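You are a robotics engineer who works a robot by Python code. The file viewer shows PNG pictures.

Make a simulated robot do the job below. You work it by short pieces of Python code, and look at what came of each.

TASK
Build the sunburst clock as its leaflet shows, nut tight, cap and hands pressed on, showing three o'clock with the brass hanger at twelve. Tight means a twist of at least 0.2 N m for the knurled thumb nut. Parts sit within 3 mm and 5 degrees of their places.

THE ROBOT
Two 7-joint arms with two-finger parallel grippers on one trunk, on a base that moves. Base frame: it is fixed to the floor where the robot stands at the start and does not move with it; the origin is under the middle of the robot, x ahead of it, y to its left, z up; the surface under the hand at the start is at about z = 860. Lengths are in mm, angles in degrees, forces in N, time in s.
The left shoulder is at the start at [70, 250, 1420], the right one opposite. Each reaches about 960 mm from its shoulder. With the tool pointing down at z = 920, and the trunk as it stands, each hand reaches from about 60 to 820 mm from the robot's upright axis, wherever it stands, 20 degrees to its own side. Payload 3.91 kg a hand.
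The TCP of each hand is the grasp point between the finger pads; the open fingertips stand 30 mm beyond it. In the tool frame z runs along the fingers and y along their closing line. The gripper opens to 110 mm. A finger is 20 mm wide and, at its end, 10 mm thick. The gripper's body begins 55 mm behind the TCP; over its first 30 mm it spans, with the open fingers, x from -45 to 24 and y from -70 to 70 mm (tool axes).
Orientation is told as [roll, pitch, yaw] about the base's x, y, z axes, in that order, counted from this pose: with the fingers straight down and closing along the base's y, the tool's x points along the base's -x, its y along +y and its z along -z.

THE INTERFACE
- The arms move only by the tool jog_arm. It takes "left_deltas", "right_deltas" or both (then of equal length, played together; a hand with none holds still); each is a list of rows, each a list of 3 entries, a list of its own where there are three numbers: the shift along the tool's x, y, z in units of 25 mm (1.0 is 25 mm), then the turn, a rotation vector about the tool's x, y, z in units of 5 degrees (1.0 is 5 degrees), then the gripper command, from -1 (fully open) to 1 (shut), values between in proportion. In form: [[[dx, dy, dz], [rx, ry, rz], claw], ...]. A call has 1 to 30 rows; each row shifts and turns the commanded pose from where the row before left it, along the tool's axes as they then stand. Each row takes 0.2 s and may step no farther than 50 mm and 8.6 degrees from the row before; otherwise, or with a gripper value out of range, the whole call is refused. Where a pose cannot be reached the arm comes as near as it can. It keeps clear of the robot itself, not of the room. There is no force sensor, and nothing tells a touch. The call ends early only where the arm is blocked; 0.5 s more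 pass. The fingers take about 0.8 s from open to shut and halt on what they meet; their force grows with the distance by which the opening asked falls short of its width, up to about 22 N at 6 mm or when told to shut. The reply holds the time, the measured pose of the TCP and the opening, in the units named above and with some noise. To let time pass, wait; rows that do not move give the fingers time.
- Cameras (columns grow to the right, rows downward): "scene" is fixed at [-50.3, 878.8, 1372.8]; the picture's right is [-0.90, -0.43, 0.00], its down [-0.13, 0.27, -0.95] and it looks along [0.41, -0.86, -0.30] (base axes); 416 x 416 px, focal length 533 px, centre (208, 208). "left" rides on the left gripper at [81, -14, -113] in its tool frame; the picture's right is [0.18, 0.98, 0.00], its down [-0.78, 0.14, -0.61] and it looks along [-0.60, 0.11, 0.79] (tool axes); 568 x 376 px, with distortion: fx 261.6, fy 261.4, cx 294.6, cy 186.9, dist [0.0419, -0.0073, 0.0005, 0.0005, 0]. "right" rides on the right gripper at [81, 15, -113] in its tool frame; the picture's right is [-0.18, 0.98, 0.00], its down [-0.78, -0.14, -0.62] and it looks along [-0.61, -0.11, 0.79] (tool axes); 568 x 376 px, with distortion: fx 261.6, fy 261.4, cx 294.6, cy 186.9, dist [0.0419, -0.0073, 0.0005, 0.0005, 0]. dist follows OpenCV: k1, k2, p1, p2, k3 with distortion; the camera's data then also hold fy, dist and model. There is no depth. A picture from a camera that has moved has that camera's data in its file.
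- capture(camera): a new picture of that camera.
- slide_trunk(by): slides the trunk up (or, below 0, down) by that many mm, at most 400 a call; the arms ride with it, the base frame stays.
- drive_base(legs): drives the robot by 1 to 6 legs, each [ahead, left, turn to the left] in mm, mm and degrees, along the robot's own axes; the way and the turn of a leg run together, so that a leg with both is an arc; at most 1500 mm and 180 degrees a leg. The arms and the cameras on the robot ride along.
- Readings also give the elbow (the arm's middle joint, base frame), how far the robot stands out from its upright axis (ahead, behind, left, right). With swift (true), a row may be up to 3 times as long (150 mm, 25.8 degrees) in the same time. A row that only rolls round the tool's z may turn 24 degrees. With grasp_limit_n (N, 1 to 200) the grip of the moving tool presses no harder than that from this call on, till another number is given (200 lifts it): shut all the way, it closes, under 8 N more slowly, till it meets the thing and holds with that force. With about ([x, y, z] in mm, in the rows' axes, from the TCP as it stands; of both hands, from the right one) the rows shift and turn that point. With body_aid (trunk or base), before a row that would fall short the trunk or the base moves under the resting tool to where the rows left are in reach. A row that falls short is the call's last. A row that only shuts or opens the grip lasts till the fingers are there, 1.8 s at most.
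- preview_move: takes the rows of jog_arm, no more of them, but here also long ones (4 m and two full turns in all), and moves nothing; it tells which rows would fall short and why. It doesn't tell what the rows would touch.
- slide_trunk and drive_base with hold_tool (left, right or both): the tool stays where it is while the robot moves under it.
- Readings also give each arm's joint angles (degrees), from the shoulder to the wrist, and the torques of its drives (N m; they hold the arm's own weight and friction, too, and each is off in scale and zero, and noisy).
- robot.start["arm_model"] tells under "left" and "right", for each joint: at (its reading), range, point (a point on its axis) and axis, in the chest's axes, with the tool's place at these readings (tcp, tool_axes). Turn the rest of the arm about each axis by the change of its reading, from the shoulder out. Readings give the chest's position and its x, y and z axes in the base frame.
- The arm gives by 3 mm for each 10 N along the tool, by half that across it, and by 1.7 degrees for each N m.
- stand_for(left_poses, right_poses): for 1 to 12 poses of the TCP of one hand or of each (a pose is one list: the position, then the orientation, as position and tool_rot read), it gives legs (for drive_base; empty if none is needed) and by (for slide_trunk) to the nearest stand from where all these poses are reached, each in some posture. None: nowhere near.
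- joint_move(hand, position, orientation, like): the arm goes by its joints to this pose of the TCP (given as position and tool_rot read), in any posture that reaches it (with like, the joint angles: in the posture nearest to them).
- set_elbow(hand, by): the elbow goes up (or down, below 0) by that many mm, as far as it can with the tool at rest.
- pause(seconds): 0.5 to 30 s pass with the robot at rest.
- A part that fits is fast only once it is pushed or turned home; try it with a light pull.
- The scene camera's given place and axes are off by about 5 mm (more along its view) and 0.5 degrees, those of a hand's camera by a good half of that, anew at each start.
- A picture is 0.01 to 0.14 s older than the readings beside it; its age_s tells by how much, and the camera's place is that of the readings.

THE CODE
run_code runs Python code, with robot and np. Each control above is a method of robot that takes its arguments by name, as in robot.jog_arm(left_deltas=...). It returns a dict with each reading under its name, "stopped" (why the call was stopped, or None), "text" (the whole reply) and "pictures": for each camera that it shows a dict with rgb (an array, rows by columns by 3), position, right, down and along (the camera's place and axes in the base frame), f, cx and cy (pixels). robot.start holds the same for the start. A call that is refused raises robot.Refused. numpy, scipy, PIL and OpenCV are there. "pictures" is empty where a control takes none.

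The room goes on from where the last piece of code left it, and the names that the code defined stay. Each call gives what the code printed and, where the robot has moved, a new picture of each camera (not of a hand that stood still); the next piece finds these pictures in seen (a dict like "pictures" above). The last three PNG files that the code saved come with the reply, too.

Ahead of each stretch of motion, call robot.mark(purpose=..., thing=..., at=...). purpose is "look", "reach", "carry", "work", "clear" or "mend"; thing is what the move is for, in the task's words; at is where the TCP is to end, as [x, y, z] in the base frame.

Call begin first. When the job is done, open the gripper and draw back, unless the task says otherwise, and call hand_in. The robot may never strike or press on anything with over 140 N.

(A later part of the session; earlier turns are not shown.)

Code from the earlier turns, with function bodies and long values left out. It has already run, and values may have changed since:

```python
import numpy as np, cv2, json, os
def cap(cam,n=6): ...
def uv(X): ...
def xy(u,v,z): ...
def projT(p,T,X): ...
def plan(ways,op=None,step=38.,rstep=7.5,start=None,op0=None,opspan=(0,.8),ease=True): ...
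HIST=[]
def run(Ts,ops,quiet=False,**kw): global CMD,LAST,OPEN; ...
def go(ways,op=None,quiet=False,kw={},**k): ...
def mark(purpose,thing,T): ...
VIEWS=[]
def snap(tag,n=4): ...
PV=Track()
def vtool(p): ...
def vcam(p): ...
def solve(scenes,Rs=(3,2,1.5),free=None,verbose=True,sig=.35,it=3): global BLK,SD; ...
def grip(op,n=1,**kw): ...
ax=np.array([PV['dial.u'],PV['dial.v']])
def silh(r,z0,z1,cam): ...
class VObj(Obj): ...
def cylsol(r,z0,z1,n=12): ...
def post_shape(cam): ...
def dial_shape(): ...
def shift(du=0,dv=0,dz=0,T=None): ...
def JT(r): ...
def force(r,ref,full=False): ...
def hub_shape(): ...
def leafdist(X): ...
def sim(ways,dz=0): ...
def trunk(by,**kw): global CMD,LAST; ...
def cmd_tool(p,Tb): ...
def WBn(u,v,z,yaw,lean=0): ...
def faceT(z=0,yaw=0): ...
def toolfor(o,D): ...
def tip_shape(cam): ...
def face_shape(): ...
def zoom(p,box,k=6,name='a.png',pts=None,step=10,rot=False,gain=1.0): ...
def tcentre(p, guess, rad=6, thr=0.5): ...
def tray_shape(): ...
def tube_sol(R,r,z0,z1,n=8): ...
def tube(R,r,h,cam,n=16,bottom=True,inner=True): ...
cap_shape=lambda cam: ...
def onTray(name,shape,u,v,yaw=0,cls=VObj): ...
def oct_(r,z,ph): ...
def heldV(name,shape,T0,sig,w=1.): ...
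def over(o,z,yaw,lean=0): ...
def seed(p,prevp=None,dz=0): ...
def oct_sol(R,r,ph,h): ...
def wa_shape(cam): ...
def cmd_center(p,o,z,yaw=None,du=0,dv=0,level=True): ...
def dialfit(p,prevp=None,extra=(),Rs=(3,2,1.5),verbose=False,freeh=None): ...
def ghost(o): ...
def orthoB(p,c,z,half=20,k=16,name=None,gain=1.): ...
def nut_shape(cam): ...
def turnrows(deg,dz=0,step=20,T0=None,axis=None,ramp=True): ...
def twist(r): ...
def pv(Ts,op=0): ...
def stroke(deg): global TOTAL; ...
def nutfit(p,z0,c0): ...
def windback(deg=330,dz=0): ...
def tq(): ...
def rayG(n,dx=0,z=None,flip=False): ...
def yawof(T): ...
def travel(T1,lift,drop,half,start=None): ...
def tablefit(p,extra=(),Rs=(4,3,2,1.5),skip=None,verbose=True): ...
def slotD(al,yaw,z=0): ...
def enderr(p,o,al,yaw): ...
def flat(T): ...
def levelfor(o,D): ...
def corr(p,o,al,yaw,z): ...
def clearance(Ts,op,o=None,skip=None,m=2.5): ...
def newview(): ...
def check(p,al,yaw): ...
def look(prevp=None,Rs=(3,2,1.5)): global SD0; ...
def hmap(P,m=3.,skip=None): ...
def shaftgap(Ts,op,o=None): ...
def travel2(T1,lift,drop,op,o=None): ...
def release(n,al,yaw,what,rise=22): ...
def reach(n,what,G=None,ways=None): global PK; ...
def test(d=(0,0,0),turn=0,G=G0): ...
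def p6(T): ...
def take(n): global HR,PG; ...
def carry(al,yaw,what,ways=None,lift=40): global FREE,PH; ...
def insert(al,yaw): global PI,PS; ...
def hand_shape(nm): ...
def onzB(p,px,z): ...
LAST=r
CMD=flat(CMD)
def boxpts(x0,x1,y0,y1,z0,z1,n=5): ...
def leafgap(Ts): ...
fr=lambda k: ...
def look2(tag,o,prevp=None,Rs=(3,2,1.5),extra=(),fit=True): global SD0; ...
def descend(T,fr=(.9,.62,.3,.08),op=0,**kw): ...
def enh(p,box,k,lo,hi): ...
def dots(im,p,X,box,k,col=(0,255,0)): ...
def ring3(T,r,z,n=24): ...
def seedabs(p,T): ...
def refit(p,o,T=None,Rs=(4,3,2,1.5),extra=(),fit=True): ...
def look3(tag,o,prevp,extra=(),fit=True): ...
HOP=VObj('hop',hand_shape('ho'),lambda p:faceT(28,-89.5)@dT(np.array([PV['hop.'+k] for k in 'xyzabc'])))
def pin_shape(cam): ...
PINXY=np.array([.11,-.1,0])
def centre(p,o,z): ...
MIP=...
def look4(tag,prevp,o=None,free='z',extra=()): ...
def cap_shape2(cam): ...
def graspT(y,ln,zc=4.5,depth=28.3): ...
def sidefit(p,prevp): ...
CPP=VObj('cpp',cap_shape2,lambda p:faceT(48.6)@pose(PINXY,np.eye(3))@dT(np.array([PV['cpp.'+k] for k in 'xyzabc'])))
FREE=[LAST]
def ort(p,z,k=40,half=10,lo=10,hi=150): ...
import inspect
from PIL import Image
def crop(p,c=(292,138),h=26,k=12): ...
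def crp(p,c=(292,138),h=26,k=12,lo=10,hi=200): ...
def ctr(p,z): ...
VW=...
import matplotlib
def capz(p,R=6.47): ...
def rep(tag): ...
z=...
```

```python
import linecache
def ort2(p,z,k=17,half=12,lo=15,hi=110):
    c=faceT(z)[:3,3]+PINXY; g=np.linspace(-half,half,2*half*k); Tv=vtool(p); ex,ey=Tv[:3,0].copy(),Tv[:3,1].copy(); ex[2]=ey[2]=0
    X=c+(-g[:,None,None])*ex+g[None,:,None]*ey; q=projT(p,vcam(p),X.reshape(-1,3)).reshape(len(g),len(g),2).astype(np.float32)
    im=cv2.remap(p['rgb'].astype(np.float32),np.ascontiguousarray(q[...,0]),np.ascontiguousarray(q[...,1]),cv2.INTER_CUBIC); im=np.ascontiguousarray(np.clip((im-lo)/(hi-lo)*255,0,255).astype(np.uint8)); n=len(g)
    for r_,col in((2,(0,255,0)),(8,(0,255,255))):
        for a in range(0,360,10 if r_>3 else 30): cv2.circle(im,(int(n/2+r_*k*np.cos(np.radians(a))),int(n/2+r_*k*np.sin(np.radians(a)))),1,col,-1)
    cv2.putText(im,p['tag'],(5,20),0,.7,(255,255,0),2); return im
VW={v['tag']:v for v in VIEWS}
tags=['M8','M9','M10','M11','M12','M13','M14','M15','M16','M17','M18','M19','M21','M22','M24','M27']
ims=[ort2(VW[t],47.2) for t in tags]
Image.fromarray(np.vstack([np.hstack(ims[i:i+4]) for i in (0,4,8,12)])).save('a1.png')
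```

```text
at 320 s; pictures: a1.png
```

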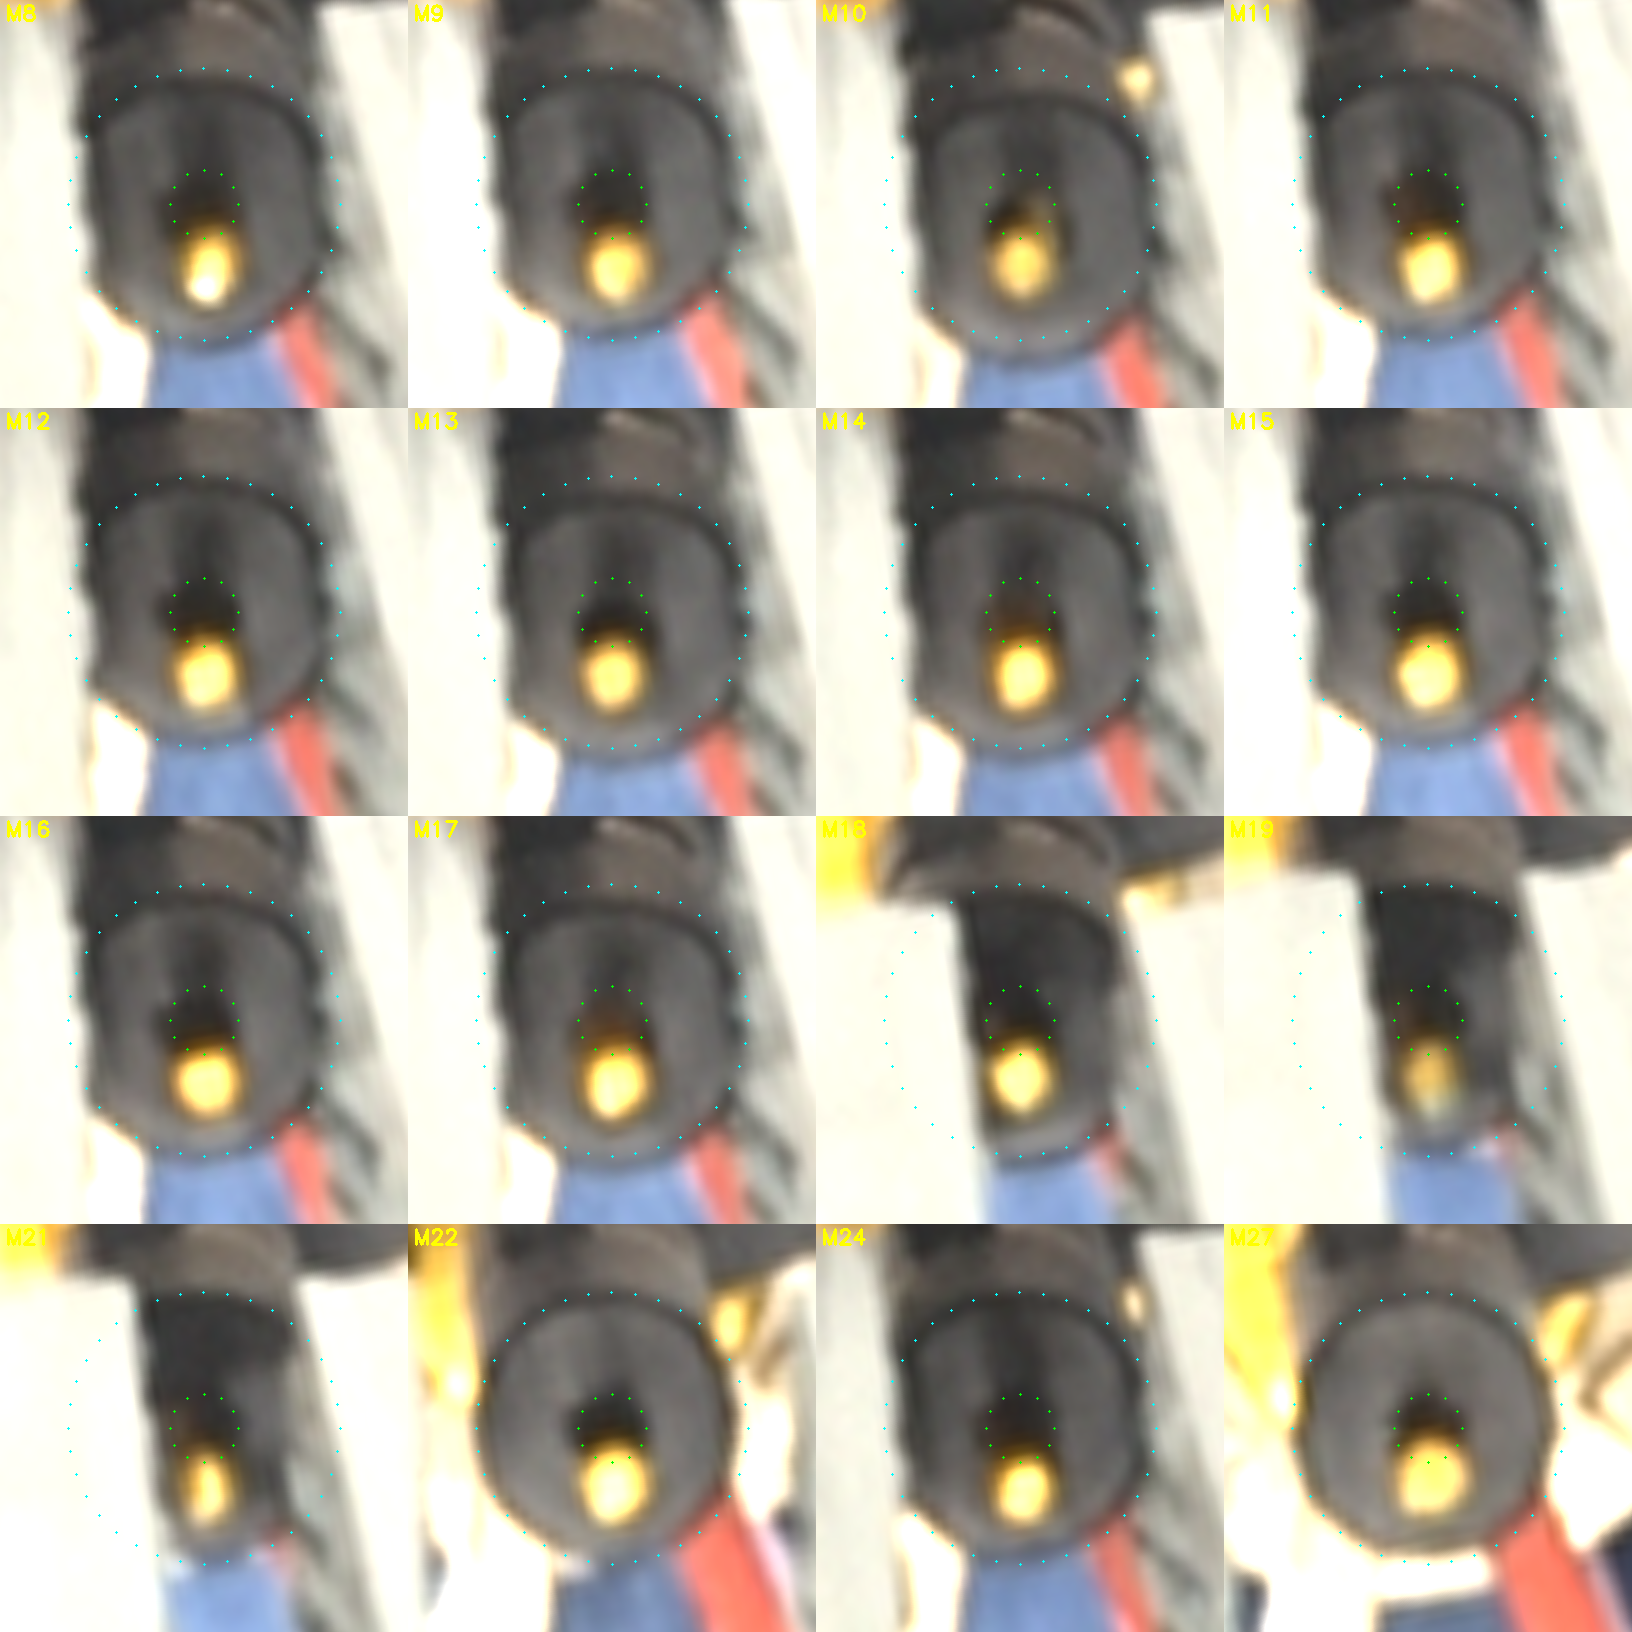

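```python
mark('work','brass cap',shift(0,0,-3))
FREE=[LAST]
k=29
for dz in (-1.3,-0.7,-0.7,-0.7,-0.7,-0.7):
    run([shift(0,0,dz)],[0],quiet=True,grasp_limit_n=200)
    z=rep('K%d'%k); k+=1
    d=vtool(VIEWS[-1])[2,3]-CMD[2,3]
    if d>3.6: break
print(LAST['time'])
```

```text
K29 tool-cmd [0.76 0.4  1.39] rot [-0.24 -0.09 -0.18]
   K29 actual-cmd [ 1.11 -0.46  1.69] tool z 968.99 n 1923 res 0.40
      fingertips on dial [-0.01 -0.41 52.48]
      open 11.6 cap edge 49.85 collar edge 44.45 F [0.  1.9 1.1]
K30 tool-cmd [0.82 0.71 1.16] rot [-0.27  0.03 -0.12]
   K30 actual-cmd [1.03 0.03 1.23] tool z 967.83 n 1914 res 0.41
      fingertips on dial [-0.1   0.03 51.32]
      open 11.6 cap edge 49.55 collar edge 44.50 F [0.2 1.1 0.9]
K31 tool-cmd [0.77 0.59 1.16] rot [-0.23 -0.02 -0.15]
   K31 actual-cmd [ 1.34 -0.02  1.3 ] tool z 967.20 n 1893 res 0.41
      fingertips on dial [ 0.21 -0.01 50.7 ]
      open 11.6 cap edge 48.90 collar edge 44.40 F [0.3 0.9 0.3]
K32 tool-cmd [0.8  0.5  1.75] rot [-0.23 -0.01 -0.14]
   K32 actual-cmd [ 1.35 -0.11  1.95] tool z 967.15 n 1898 res 0.42
      fingertips on dial [ 0.22 -0.1  50.65]
      open 11.6 cap edge 48.70 collar edge 44.40 F [-0.1  2.   3.3]
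K33 tool-cmd [ 0.79 -0.02  2.57] rot [-0.16 -0.03 -0.14]
   K33 actual-cmd [ 0.91 -0.31  2.55] tool z 967.05 n 1907 res 0.43
      fingertips on dial [-0.18 -0.32 50.55]
      open 11.6 cap edge 48.20 collar edge 44.30 F [0.9 1.6 6.2]
K34 tool-cmd [ 1.12 -0.08  2.69] rot [-0.16 -0.01 -0.12]
   K34 actual-cmd [ 0.83 -0.32  3.18] tool z 966.98 n 1907 res 0.41
      fingertips on dial [-0.26 -0.34 50.47]
      open 11.6 cap edge 48.05 collar edge 44.25 F [ 0.   1.2 11.2]
322.5
at 323 s; pictures: scene, left
```

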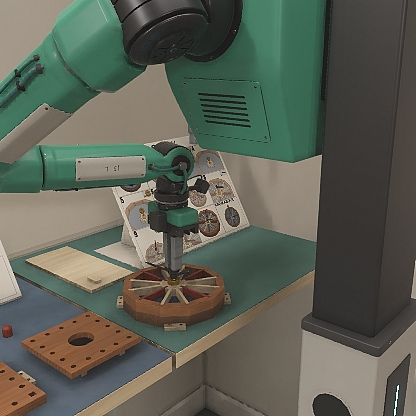

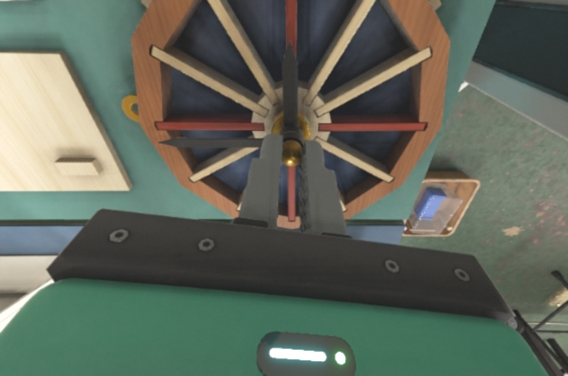

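```python
T0=shift(0.15,0.1,1.3); T1=CMD.copy(); T1[:3,3]=xy(421.35,113.45,977.3)
mark('work','brass cap',shift(0,0,-2,T1))
run([T0,T0,shift(0,0,6,T0),T1],[0,19,19,19],quiet=True)
z=rep('K35')
run([T1],[0],quiet=True); FREE=[LAST]
z=rep('K36')
```

```text
K35 tool-cmd [0.85 0.99 1.09] rot [-0.25  0.   -0.1 ]
   K35 actual-cmd [ 0.49 -0.27  1.21] tool z 978.51 n 1871 res 0.41
      fingertips on dial [-0.62 -0.51 62.01]
      open 18.7 cap edge 48.55 collar edge 43.90 F [0.1 0.8 1.1]
K36 tool-cmd [1.19 0.11 1.78] rot [-0.29 -0.14 -0.11]
   K36 actual-cmd [ 0.94 -0.59  1.54] tool z 978.84 n 1879 res 0.43
      fingertips on dial [-0.2  -0.79 62.34]
      open 0.0 cap edge 48.55 collar edge 43.85 F [0. 0. 0.]
at 324 s; pictures: scene, left
```

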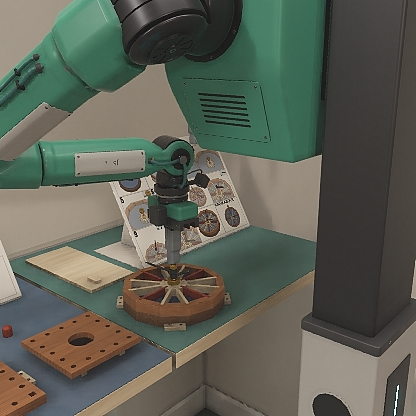

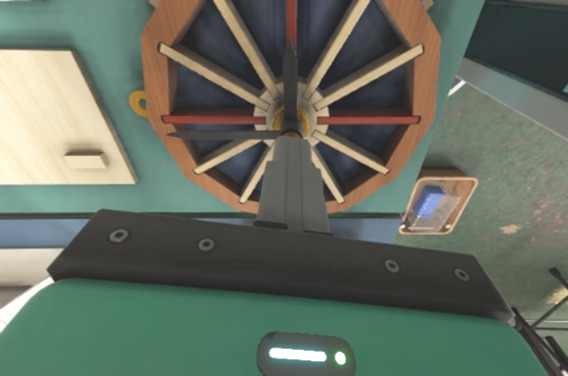

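```python
T=CMD.copy(); T[:3,3]=xy(421.6,113.9,974.3)
run([shift(0,0,1.3,T),T],[0,0],quiet=True); z=rep('K37'); k=38
for dz in (-1.3,-1.3,-1.5,-1.5,-2):
    run([shift(0,0,dz)],[0],quiet=True)
    z=rep('K%d'%k); k+=1
    if vtool(VIEWS[-1])[2,3]<975.8: break
print(LAST['time'])
```

```text
K37 tool-cmd [1.19 0.34 2.41] rot [-0.27 -0.06 -0.13]
   K37 actual-cmd [ 0.93 -0.82  2.29] tool z 976.59 n 1884 res 0.38
      fingertips on dial [ 0.04 -0.59 60.09]
      open 0.0 cap edge 48.25 collar edge 44.00 F [0.1 0.8 4.5]
K38 tool-cmd [1.08 0.4  3.54] rot [-0.18  0.03 -0.12]
   K38 actual-cmd [ 0.85 -0.72  3.44] tool z 976.44 n 1897 res 0.37
      fingertips on dial [-0.01 -0.53 59.94]
      open 0.0 cap edge 48.05 collar edge 44.00 F [ 0.1  0.8 10.9]
K39 tool-cmd [0.78 0.52 3.8 ] rot [-0.19 -0.01 -0.12]
   K39 actual-cmd [ 0.81 -0.59  3.77] tool z 975.47 n 1908 res 0.39
      fingertips on dial [-0.04 -0.38 58.97]
      open 0.0 cap edge 47.85 collar edge 43.90 F [ 0.1  1.1 13.7]
325.9
at 326 s; pictures: scene, left
```

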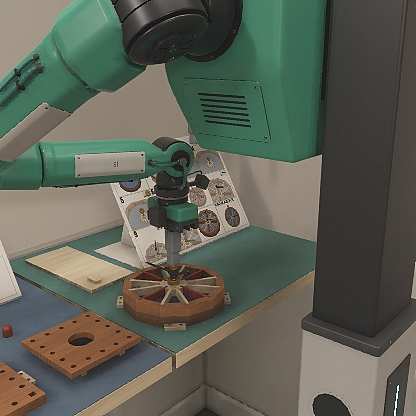

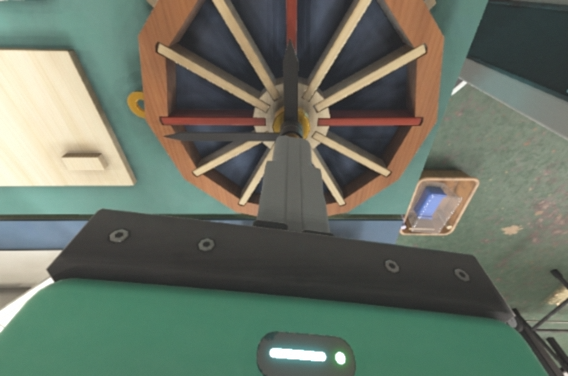

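```python
run([shift(0,0,-1.5),shift(0,0,-3.0)],[0,0],quiet=True); z=rep('K40')
T1=CMD.copy(); T1[:3,3]=xy(421.55,114.1,976.3)
T2=T1.copy(); T2[:3,3]=xy(421.4,113.9,965.4)
mark('reach','brass cap',T2)
run([shift(0,0,4.5),T1,T1],[0,0,18.5],quiet=True); z=rep('K41')
X=np.linalg.inv(faceT())@vtool(VIEWS[-1])@[0,0,31.2,1]; print(X[:3]-PINXY, LAST['left_opening'])
```

```text
K40 tool-cmd [0.17 0.   6.95] rot [-0.15  0.02 -0.11]
   K40 actual-cmd [ 0.76 -0.55  6.76] tool z 975.46 n 1916 res 0.39
      fingertips on dial [-0.06 -0.38 58.96]
      open 0.0 cap edge 47.85 collar edge 43.95 F [ 0.2  2.6 21.4]
K41 tool-cmd [1.12 0.29 0.03] rot [-0.28 -0.08 -0.12]
   K41 actual-cmd [ 0.91 -0.32  1.  ] tool z 977.30 n 1857 res 0.40
      fingertips on dial [-0.04  0.13 60.8 ]
      open 17.9 cap edge 47.80 collar edge 43.85 F [ 0.1 -0.3 -0.7]
[-0.04  0.13 60.8 ] 17.9
at 328 s; pictures: scene, left
```

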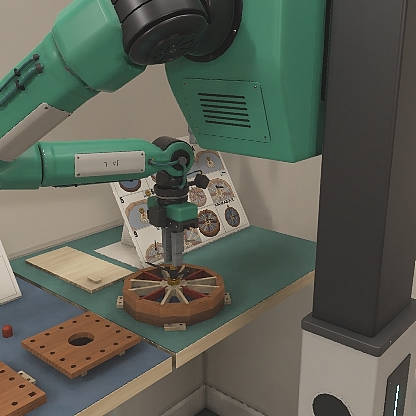

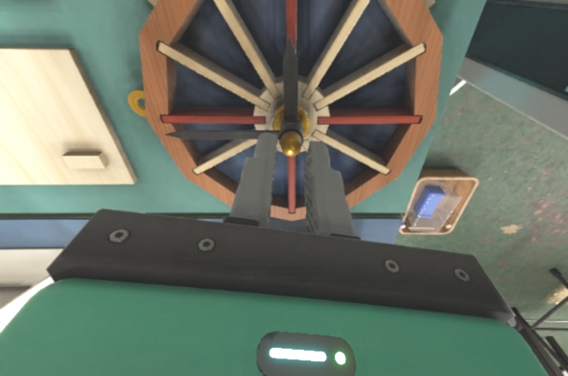

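```python
T2=CMD.copy(); T2[:3,3]=xy(421.6,114.0,965.1)
go([T2],op=16.5,quiet=True); FREE=[LAST]; z=rep('K42')
X=np.linalg.inv(faceT())@vtool(VIEWS[-1])@[0,0,31.2,1]; X=X[:3]-PINXY
if abs(X[0]-0.1)<0.45:
    mark('work','brass cap',shift(0,0,1))
    grip(0,1,quiet=True,grasp_limit_n=2); z=rep('K43')
    run([shift(0,0,0.4),shift(0,0,0.8)],[0,0],quiet=True); z=rep('K44')
```

```text
K42 tool-cmd [1.02 0.04 1.37] rot [-0.02 -0.21 -0.07]
   K42 actual-cmd [ 0.73 -0.33  1.3 ] tool z 966.40 n 1901 res 0.41
      fingertips on dial [ 0.02  0.06 49.9 ]
      open 16.0 cap edge 47.85 collar edge 44.20 F [0. 0. 0.]
K43 tool-cmd [1.46 0.32 1.5 ] rot [-0.16 -0.28  0.07]
   K43 actual-cmd [ 0.84 -0.09  0.9 ] tool z 966.00 n 1918 res 0.41
      fingertips on dial [ 0.05  0.37 49.49]
      open 12.2 cap edge 47.75 collar edge 44.30 F [-0.6 -0.  -1.8]
K44 tool-cmd [1.49 0.35 0.72] rot [-0.17 -0.29  0.02]
   K44 actual-cmd [ 0.85 -0.09  0.09] tool z 965.99 n 1904 res 0.40
      fingertips on dial [ 0.06  0.37 49.49]
      open 12.3 cap edge 47.75 collar edge 44.30 F [-1.   0.7 -1.8]
at 331 s; pictures: scene, left
```

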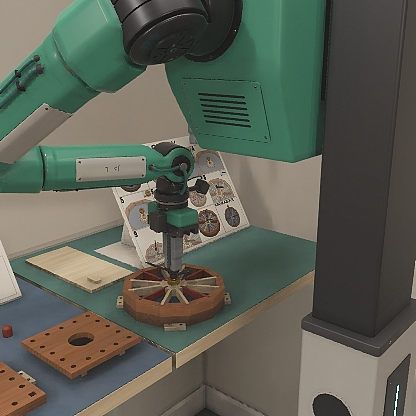

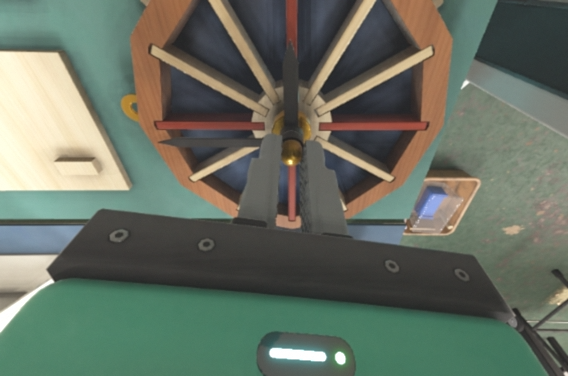

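```python
run([shift(0,0,0.6)],[0],quiet=True); z=rep('K45')
if z<48.3:
    run([shift(0,0,0.6)],[0],quiet=True); z=rep('K46')
```

```text
K45 tool-cmd [0.52 0.32 1.  ] rot [-0.16 -0.28  0.02]
   K45 actual-cmd [0.9  0.09 0.25] tool z 966.75 n 1919 res 0.40
      fingertips on dial [ 0.12  0.53 50.25]
      open 12.6 cap edge 47.85 collar edge 44.25 F [-0.1 -1.3 -3.3]
K46 tool-cmd [0.59 1.48 0.5 ] rot [-0.22 -0.31  0.04]
   K46 actual-cmd [0.99 0.17 0.23] tool z 967.33 n 1910 res 0.41
      fingertips on dial [ 0.18  0.63 50.83]
      open 12.7 cap edge 47.75 collar edge 44.30 F [-0.9 -0.2 -4.2]
at 332 s; pictures: scene
```

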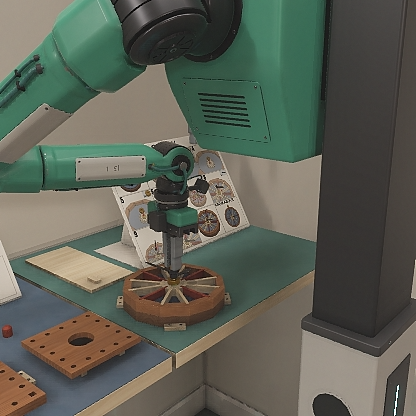

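```python
VW={v['tag']:v for v in VIEWS}
for v in VIEWS:
    if v['tag'][0]=='H' and v['tag'][1:].isdigit():
        T=vtool(v); c=uv(v['cmd'][:3,3])
        print(v['tag'],'open %.1f'%v['open'],'cmd',c.round(2),'act',T[:3,3].round(2),'d',(T[:3,3]-c).round(2))
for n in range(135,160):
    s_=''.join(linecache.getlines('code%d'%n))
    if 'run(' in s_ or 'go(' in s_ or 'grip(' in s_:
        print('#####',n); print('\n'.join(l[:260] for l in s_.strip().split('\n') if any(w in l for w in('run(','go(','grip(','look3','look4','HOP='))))
tags=['H%d'%i for i in range(5,17)]
ims=[ort2(VW[t],38.1) for t in tags]
Image.fromarray(np.vstack([np.hstack(ims[i:i+4]) for i in (0,4,8)])).save('a1.png')
```

```text
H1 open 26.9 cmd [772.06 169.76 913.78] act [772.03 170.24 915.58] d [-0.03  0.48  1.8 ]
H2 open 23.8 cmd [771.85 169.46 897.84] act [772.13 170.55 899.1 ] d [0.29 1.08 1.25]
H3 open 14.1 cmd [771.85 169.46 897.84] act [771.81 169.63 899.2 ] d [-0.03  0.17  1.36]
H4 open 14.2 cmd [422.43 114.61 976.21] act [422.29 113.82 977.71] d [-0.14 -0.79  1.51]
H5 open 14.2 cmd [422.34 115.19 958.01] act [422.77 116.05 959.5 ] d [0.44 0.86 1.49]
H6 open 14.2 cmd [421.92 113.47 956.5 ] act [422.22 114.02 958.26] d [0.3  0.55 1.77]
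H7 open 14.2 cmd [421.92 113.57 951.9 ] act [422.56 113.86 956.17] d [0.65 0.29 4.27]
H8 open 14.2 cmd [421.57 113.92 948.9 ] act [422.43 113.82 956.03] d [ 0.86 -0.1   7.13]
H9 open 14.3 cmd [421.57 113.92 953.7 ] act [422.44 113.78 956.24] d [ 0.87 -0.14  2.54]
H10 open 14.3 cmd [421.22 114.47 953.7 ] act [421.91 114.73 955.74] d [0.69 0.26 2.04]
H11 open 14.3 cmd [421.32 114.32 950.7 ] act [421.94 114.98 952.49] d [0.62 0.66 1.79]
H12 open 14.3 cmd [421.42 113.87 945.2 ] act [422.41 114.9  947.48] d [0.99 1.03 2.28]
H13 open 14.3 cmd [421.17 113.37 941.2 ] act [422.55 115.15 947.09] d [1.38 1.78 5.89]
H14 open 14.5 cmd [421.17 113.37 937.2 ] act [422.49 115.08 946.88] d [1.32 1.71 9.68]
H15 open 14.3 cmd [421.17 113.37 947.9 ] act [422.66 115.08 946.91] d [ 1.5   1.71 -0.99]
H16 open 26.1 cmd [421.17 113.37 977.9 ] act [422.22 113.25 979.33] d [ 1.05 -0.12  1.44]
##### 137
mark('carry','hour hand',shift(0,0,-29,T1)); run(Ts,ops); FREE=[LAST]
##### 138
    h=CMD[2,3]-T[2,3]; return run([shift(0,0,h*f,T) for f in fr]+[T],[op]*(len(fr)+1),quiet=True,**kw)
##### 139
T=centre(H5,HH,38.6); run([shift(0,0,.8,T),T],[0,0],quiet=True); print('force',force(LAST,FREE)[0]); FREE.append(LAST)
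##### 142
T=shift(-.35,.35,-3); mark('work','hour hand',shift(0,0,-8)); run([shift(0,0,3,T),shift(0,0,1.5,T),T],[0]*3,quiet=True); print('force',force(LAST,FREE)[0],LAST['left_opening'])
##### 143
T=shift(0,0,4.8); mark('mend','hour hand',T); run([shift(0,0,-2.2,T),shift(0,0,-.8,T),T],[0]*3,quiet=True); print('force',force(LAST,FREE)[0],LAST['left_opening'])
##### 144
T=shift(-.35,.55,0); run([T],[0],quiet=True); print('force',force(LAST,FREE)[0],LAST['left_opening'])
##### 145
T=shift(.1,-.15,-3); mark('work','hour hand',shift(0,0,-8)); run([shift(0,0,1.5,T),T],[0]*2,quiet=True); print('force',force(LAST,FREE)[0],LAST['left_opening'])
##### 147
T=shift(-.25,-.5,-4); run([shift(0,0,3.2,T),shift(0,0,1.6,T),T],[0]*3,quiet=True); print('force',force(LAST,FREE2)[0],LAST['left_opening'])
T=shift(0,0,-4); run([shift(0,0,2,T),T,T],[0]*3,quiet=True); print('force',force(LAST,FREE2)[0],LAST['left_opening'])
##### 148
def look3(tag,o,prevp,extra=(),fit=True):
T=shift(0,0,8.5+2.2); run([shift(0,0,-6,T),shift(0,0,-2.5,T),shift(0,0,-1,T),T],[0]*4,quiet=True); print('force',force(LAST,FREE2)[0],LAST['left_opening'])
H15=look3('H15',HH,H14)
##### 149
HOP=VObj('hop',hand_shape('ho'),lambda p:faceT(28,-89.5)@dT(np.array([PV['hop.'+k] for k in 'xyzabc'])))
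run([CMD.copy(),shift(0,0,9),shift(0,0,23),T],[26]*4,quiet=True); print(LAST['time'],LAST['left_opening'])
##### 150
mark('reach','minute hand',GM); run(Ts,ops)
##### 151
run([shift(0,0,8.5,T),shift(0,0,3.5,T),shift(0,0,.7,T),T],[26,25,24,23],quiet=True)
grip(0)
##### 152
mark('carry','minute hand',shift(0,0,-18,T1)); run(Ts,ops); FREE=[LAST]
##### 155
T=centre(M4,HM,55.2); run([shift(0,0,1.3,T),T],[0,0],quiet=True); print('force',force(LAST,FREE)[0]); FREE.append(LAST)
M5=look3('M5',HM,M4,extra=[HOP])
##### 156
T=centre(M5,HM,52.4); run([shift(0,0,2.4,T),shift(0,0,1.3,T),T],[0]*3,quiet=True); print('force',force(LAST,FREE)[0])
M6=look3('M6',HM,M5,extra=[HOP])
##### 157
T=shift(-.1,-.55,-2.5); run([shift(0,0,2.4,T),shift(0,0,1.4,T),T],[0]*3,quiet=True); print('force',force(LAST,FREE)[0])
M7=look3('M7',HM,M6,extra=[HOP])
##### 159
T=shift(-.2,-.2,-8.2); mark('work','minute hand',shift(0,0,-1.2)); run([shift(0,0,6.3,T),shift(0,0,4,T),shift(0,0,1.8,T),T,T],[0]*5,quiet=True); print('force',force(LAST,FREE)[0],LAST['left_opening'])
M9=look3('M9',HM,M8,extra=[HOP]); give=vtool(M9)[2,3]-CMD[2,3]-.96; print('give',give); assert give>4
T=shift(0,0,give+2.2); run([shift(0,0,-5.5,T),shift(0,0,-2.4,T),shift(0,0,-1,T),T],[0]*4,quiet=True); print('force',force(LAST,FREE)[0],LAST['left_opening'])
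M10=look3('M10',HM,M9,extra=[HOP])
at 332 s; pictures: a1.png
```

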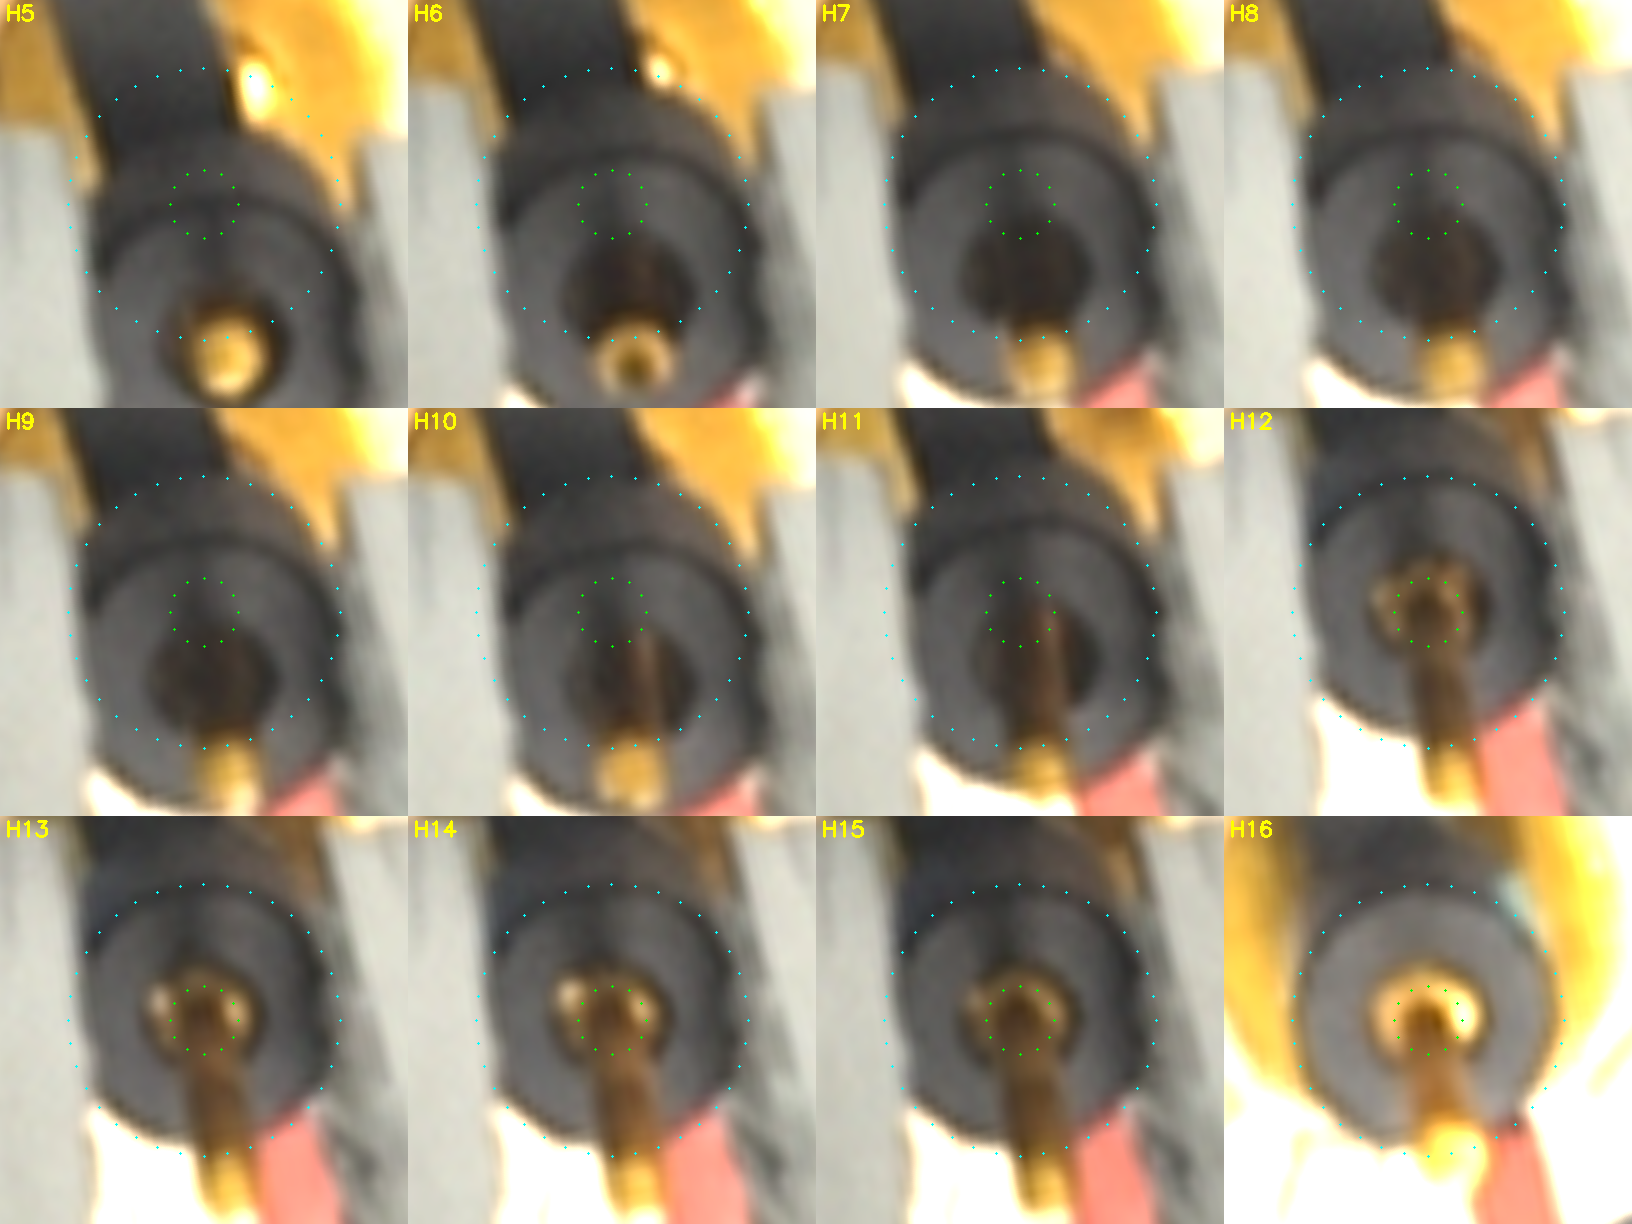

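```python
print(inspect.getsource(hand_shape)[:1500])
sav={k:PV['mip.'+k] for k in 'xyzabc'}
for t in ['M18','M22','M23','M24','M25','M26','M27','K4','K10','K14','K23','K24','K35','K41','K42','K46']:
    for k in 'xyzabc': PV['mip.'+k]=sav[k]
    p=VW[t]
    solve([(p,[MIP,ghost(HOP)]+([ghost(CPP)] if t[0]=='K' else []))],(2,1.5,1.2),free=lambda k:k in('mip.x','mip.y','mip.c'),verbose=False)
    E=np.linalg.inv(faceT())@MIP.place(p); print(t,(E[:3,3]-PINXY).round(2),'yaw %.2f'%np.degrees(np.arctan2(E[1,0],E[0,0])),'n',len(BLK[0][2]['idx']))
for k in 'xyzabc': PV['mip.'+k]=sav[k]
H_={round(h['r']['time'],1):h['r'] for h in HIST}
for t in (284.3,284.8,285.2,286.6): print(t,force(H_[t],[H_[283.5],H_[282.7]])[0].round(1))
for t in (275.7,276.4,277.3,277.7): print(t,force(H_[t],[H_[275.0],H_[272.1]])[0].round(1))
def ortb(p,z,k=12):
    c=faceT(z)[:3,3]+PINXY; a=np.linspace(-12,92,104*k); b=np.linspace(-10,10,20*k)
    X=c+a[None,:,None]*faceT()[:3,0]+(-b[:,None,None])*faceT()[:3,1]; q=projT(p,vcam(p),X.reshape(-1,3)).reshape(len(b),len(a),2).astype(np.float32)
    im=cv2.remap(p['rgb'].astype(np.float32),np.ascontiguousarray(q[...,0]),np.ascontiguousarray(q[...,1]),cv2.INTER_CUBIC); im=np.ascontiguousarray(np.clip((im-10)/150*255,0,255).astype(np.uint8))
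    im[len(b)//2,::6]=(0,255,0); cv2.putText(im,p['tag'],(5,20),0,.7,(255,255,0),2); return im
Image.fromarray(np.vstack([ortb(VW[t],39) for t in ('M18','M22','M23','M24','M26','M27')])).save('a1.png')
```

```text
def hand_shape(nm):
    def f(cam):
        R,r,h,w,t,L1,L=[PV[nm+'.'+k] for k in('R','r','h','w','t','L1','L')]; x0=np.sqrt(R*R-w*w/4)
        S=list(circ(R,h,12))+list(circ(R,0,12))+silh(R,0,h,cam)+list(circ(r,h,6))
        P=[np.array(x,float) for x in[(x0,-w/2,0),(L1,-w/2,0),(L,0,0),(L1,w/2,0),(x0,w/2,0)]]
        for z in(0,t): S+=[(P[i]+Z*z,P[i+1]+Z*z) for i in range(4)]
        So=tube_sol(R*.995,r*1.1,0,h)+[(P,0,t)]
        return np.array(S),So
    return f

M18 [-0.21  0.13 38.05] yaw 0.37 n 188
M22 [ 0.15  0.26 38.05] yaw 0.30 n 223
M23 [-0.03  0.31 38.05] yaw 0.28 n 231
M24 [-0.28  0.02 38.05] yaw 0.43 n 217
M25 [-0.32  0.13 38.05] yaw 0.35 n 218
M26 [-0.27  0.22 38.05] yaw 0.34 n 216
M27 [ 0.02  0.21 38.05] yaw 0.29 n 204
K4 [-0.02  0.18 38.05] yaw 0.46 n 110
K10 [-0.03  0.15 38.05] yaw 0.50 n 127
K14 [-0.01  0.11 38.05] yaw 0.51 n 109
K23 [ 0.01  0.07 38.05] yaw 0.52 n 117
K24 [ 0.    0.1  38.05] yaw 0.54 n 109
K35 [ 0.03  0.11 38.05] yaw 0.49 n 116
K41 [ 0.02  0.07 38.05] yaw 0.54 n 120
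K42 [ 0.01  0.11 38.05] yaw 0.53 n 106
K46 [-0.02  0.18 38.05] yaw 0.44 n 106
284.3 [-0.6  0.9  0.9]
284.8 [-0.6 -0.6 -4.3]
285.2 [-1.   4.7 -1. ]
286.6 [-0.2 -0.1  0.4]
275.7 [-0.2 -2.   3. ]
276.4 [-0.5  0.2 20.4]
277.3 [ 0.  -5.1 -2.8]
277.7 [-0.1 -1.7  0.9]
at 332 s; pictures: a1.png
```

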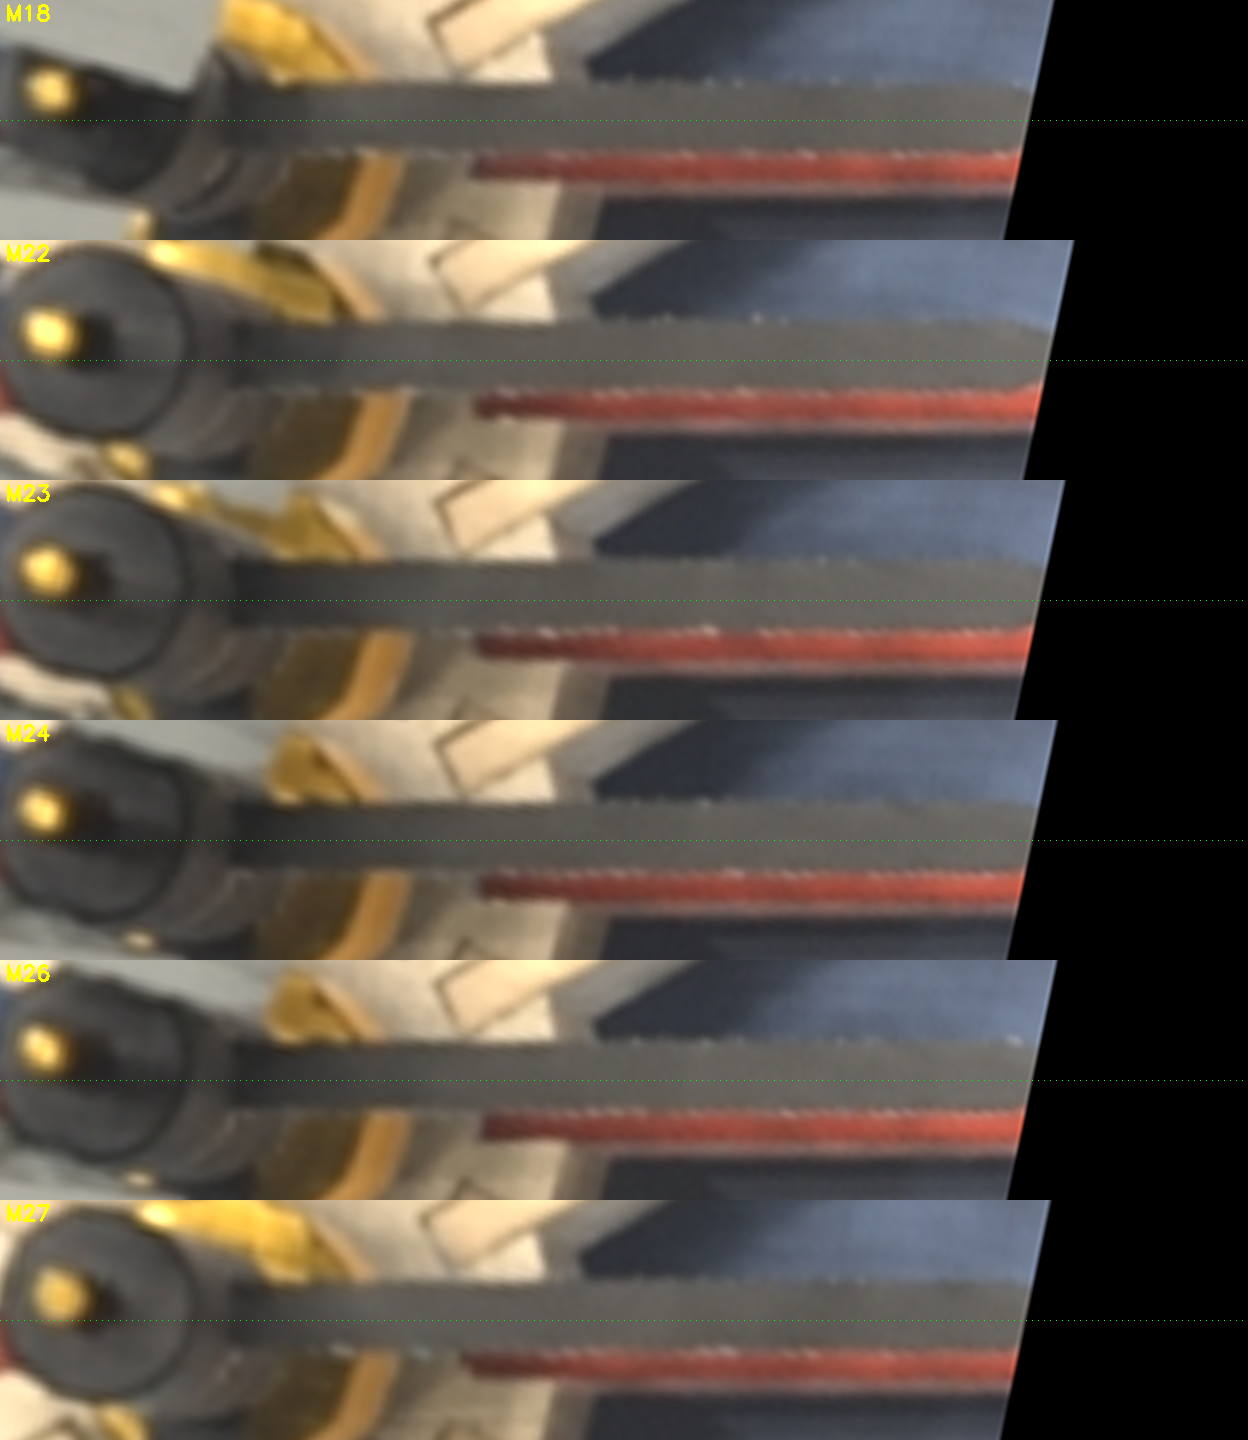

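```python
T0=shift(0,0,-0.8)
Tend=shift(10,45,135)
Ts,ops=plan([shift(0,0,14),shift(0,3,45),Tend],op=110,start=T0,op0=24,opspan=(0.1,0.9),step=33)
Ts=[T0,T0]+Ts; ops=[20,24]+list(ops)
t=pv(Ts,110); print(t, leafgap(Ts), len(Ts))
if 'every' in t:
    mark('clear','brass cap',Tend)
    run(Ts[:3],ops[:3],quiet=True,grasp_limit_n=200) if False else None
    run(Ts,ops)
    p=snap('Z1',8); Image.fromarray(p['rgb']).resize((1420,940),Image.LANCZOS).save('l.png')
    s=cap('scene',8); Image.fromarray(s['rgb']).resize((1248,1248),Image.LANCZOS).save('s.png')
```

```text
every row is in reach [179. 307. 393.] 8
t 333.9 cmd uv [ 431.6  159.  1102.1] rpy [ 0.   0.  64.5] open 109.8
   read-cmd [0.57 0.6  2.5 ] cam-cmd [0.57 0.6  2.5 ] rot [-0.   0.2  0. ]
   q [65.8, 25.2, -94.2, 136.7, -115.8, 95.9, 11.0] tau [18.38, 0.96, 7.61, 5.12, 0.29, 0.36, -0.2] elbow [ 544.  513. 1266.] chest z 1418.0
Z1 tool-cmd [0.32 0.45 1.97] rot [-0.03  0.16  0.02]
at 334 s; pictures: scene, left, l.png, s.png
```

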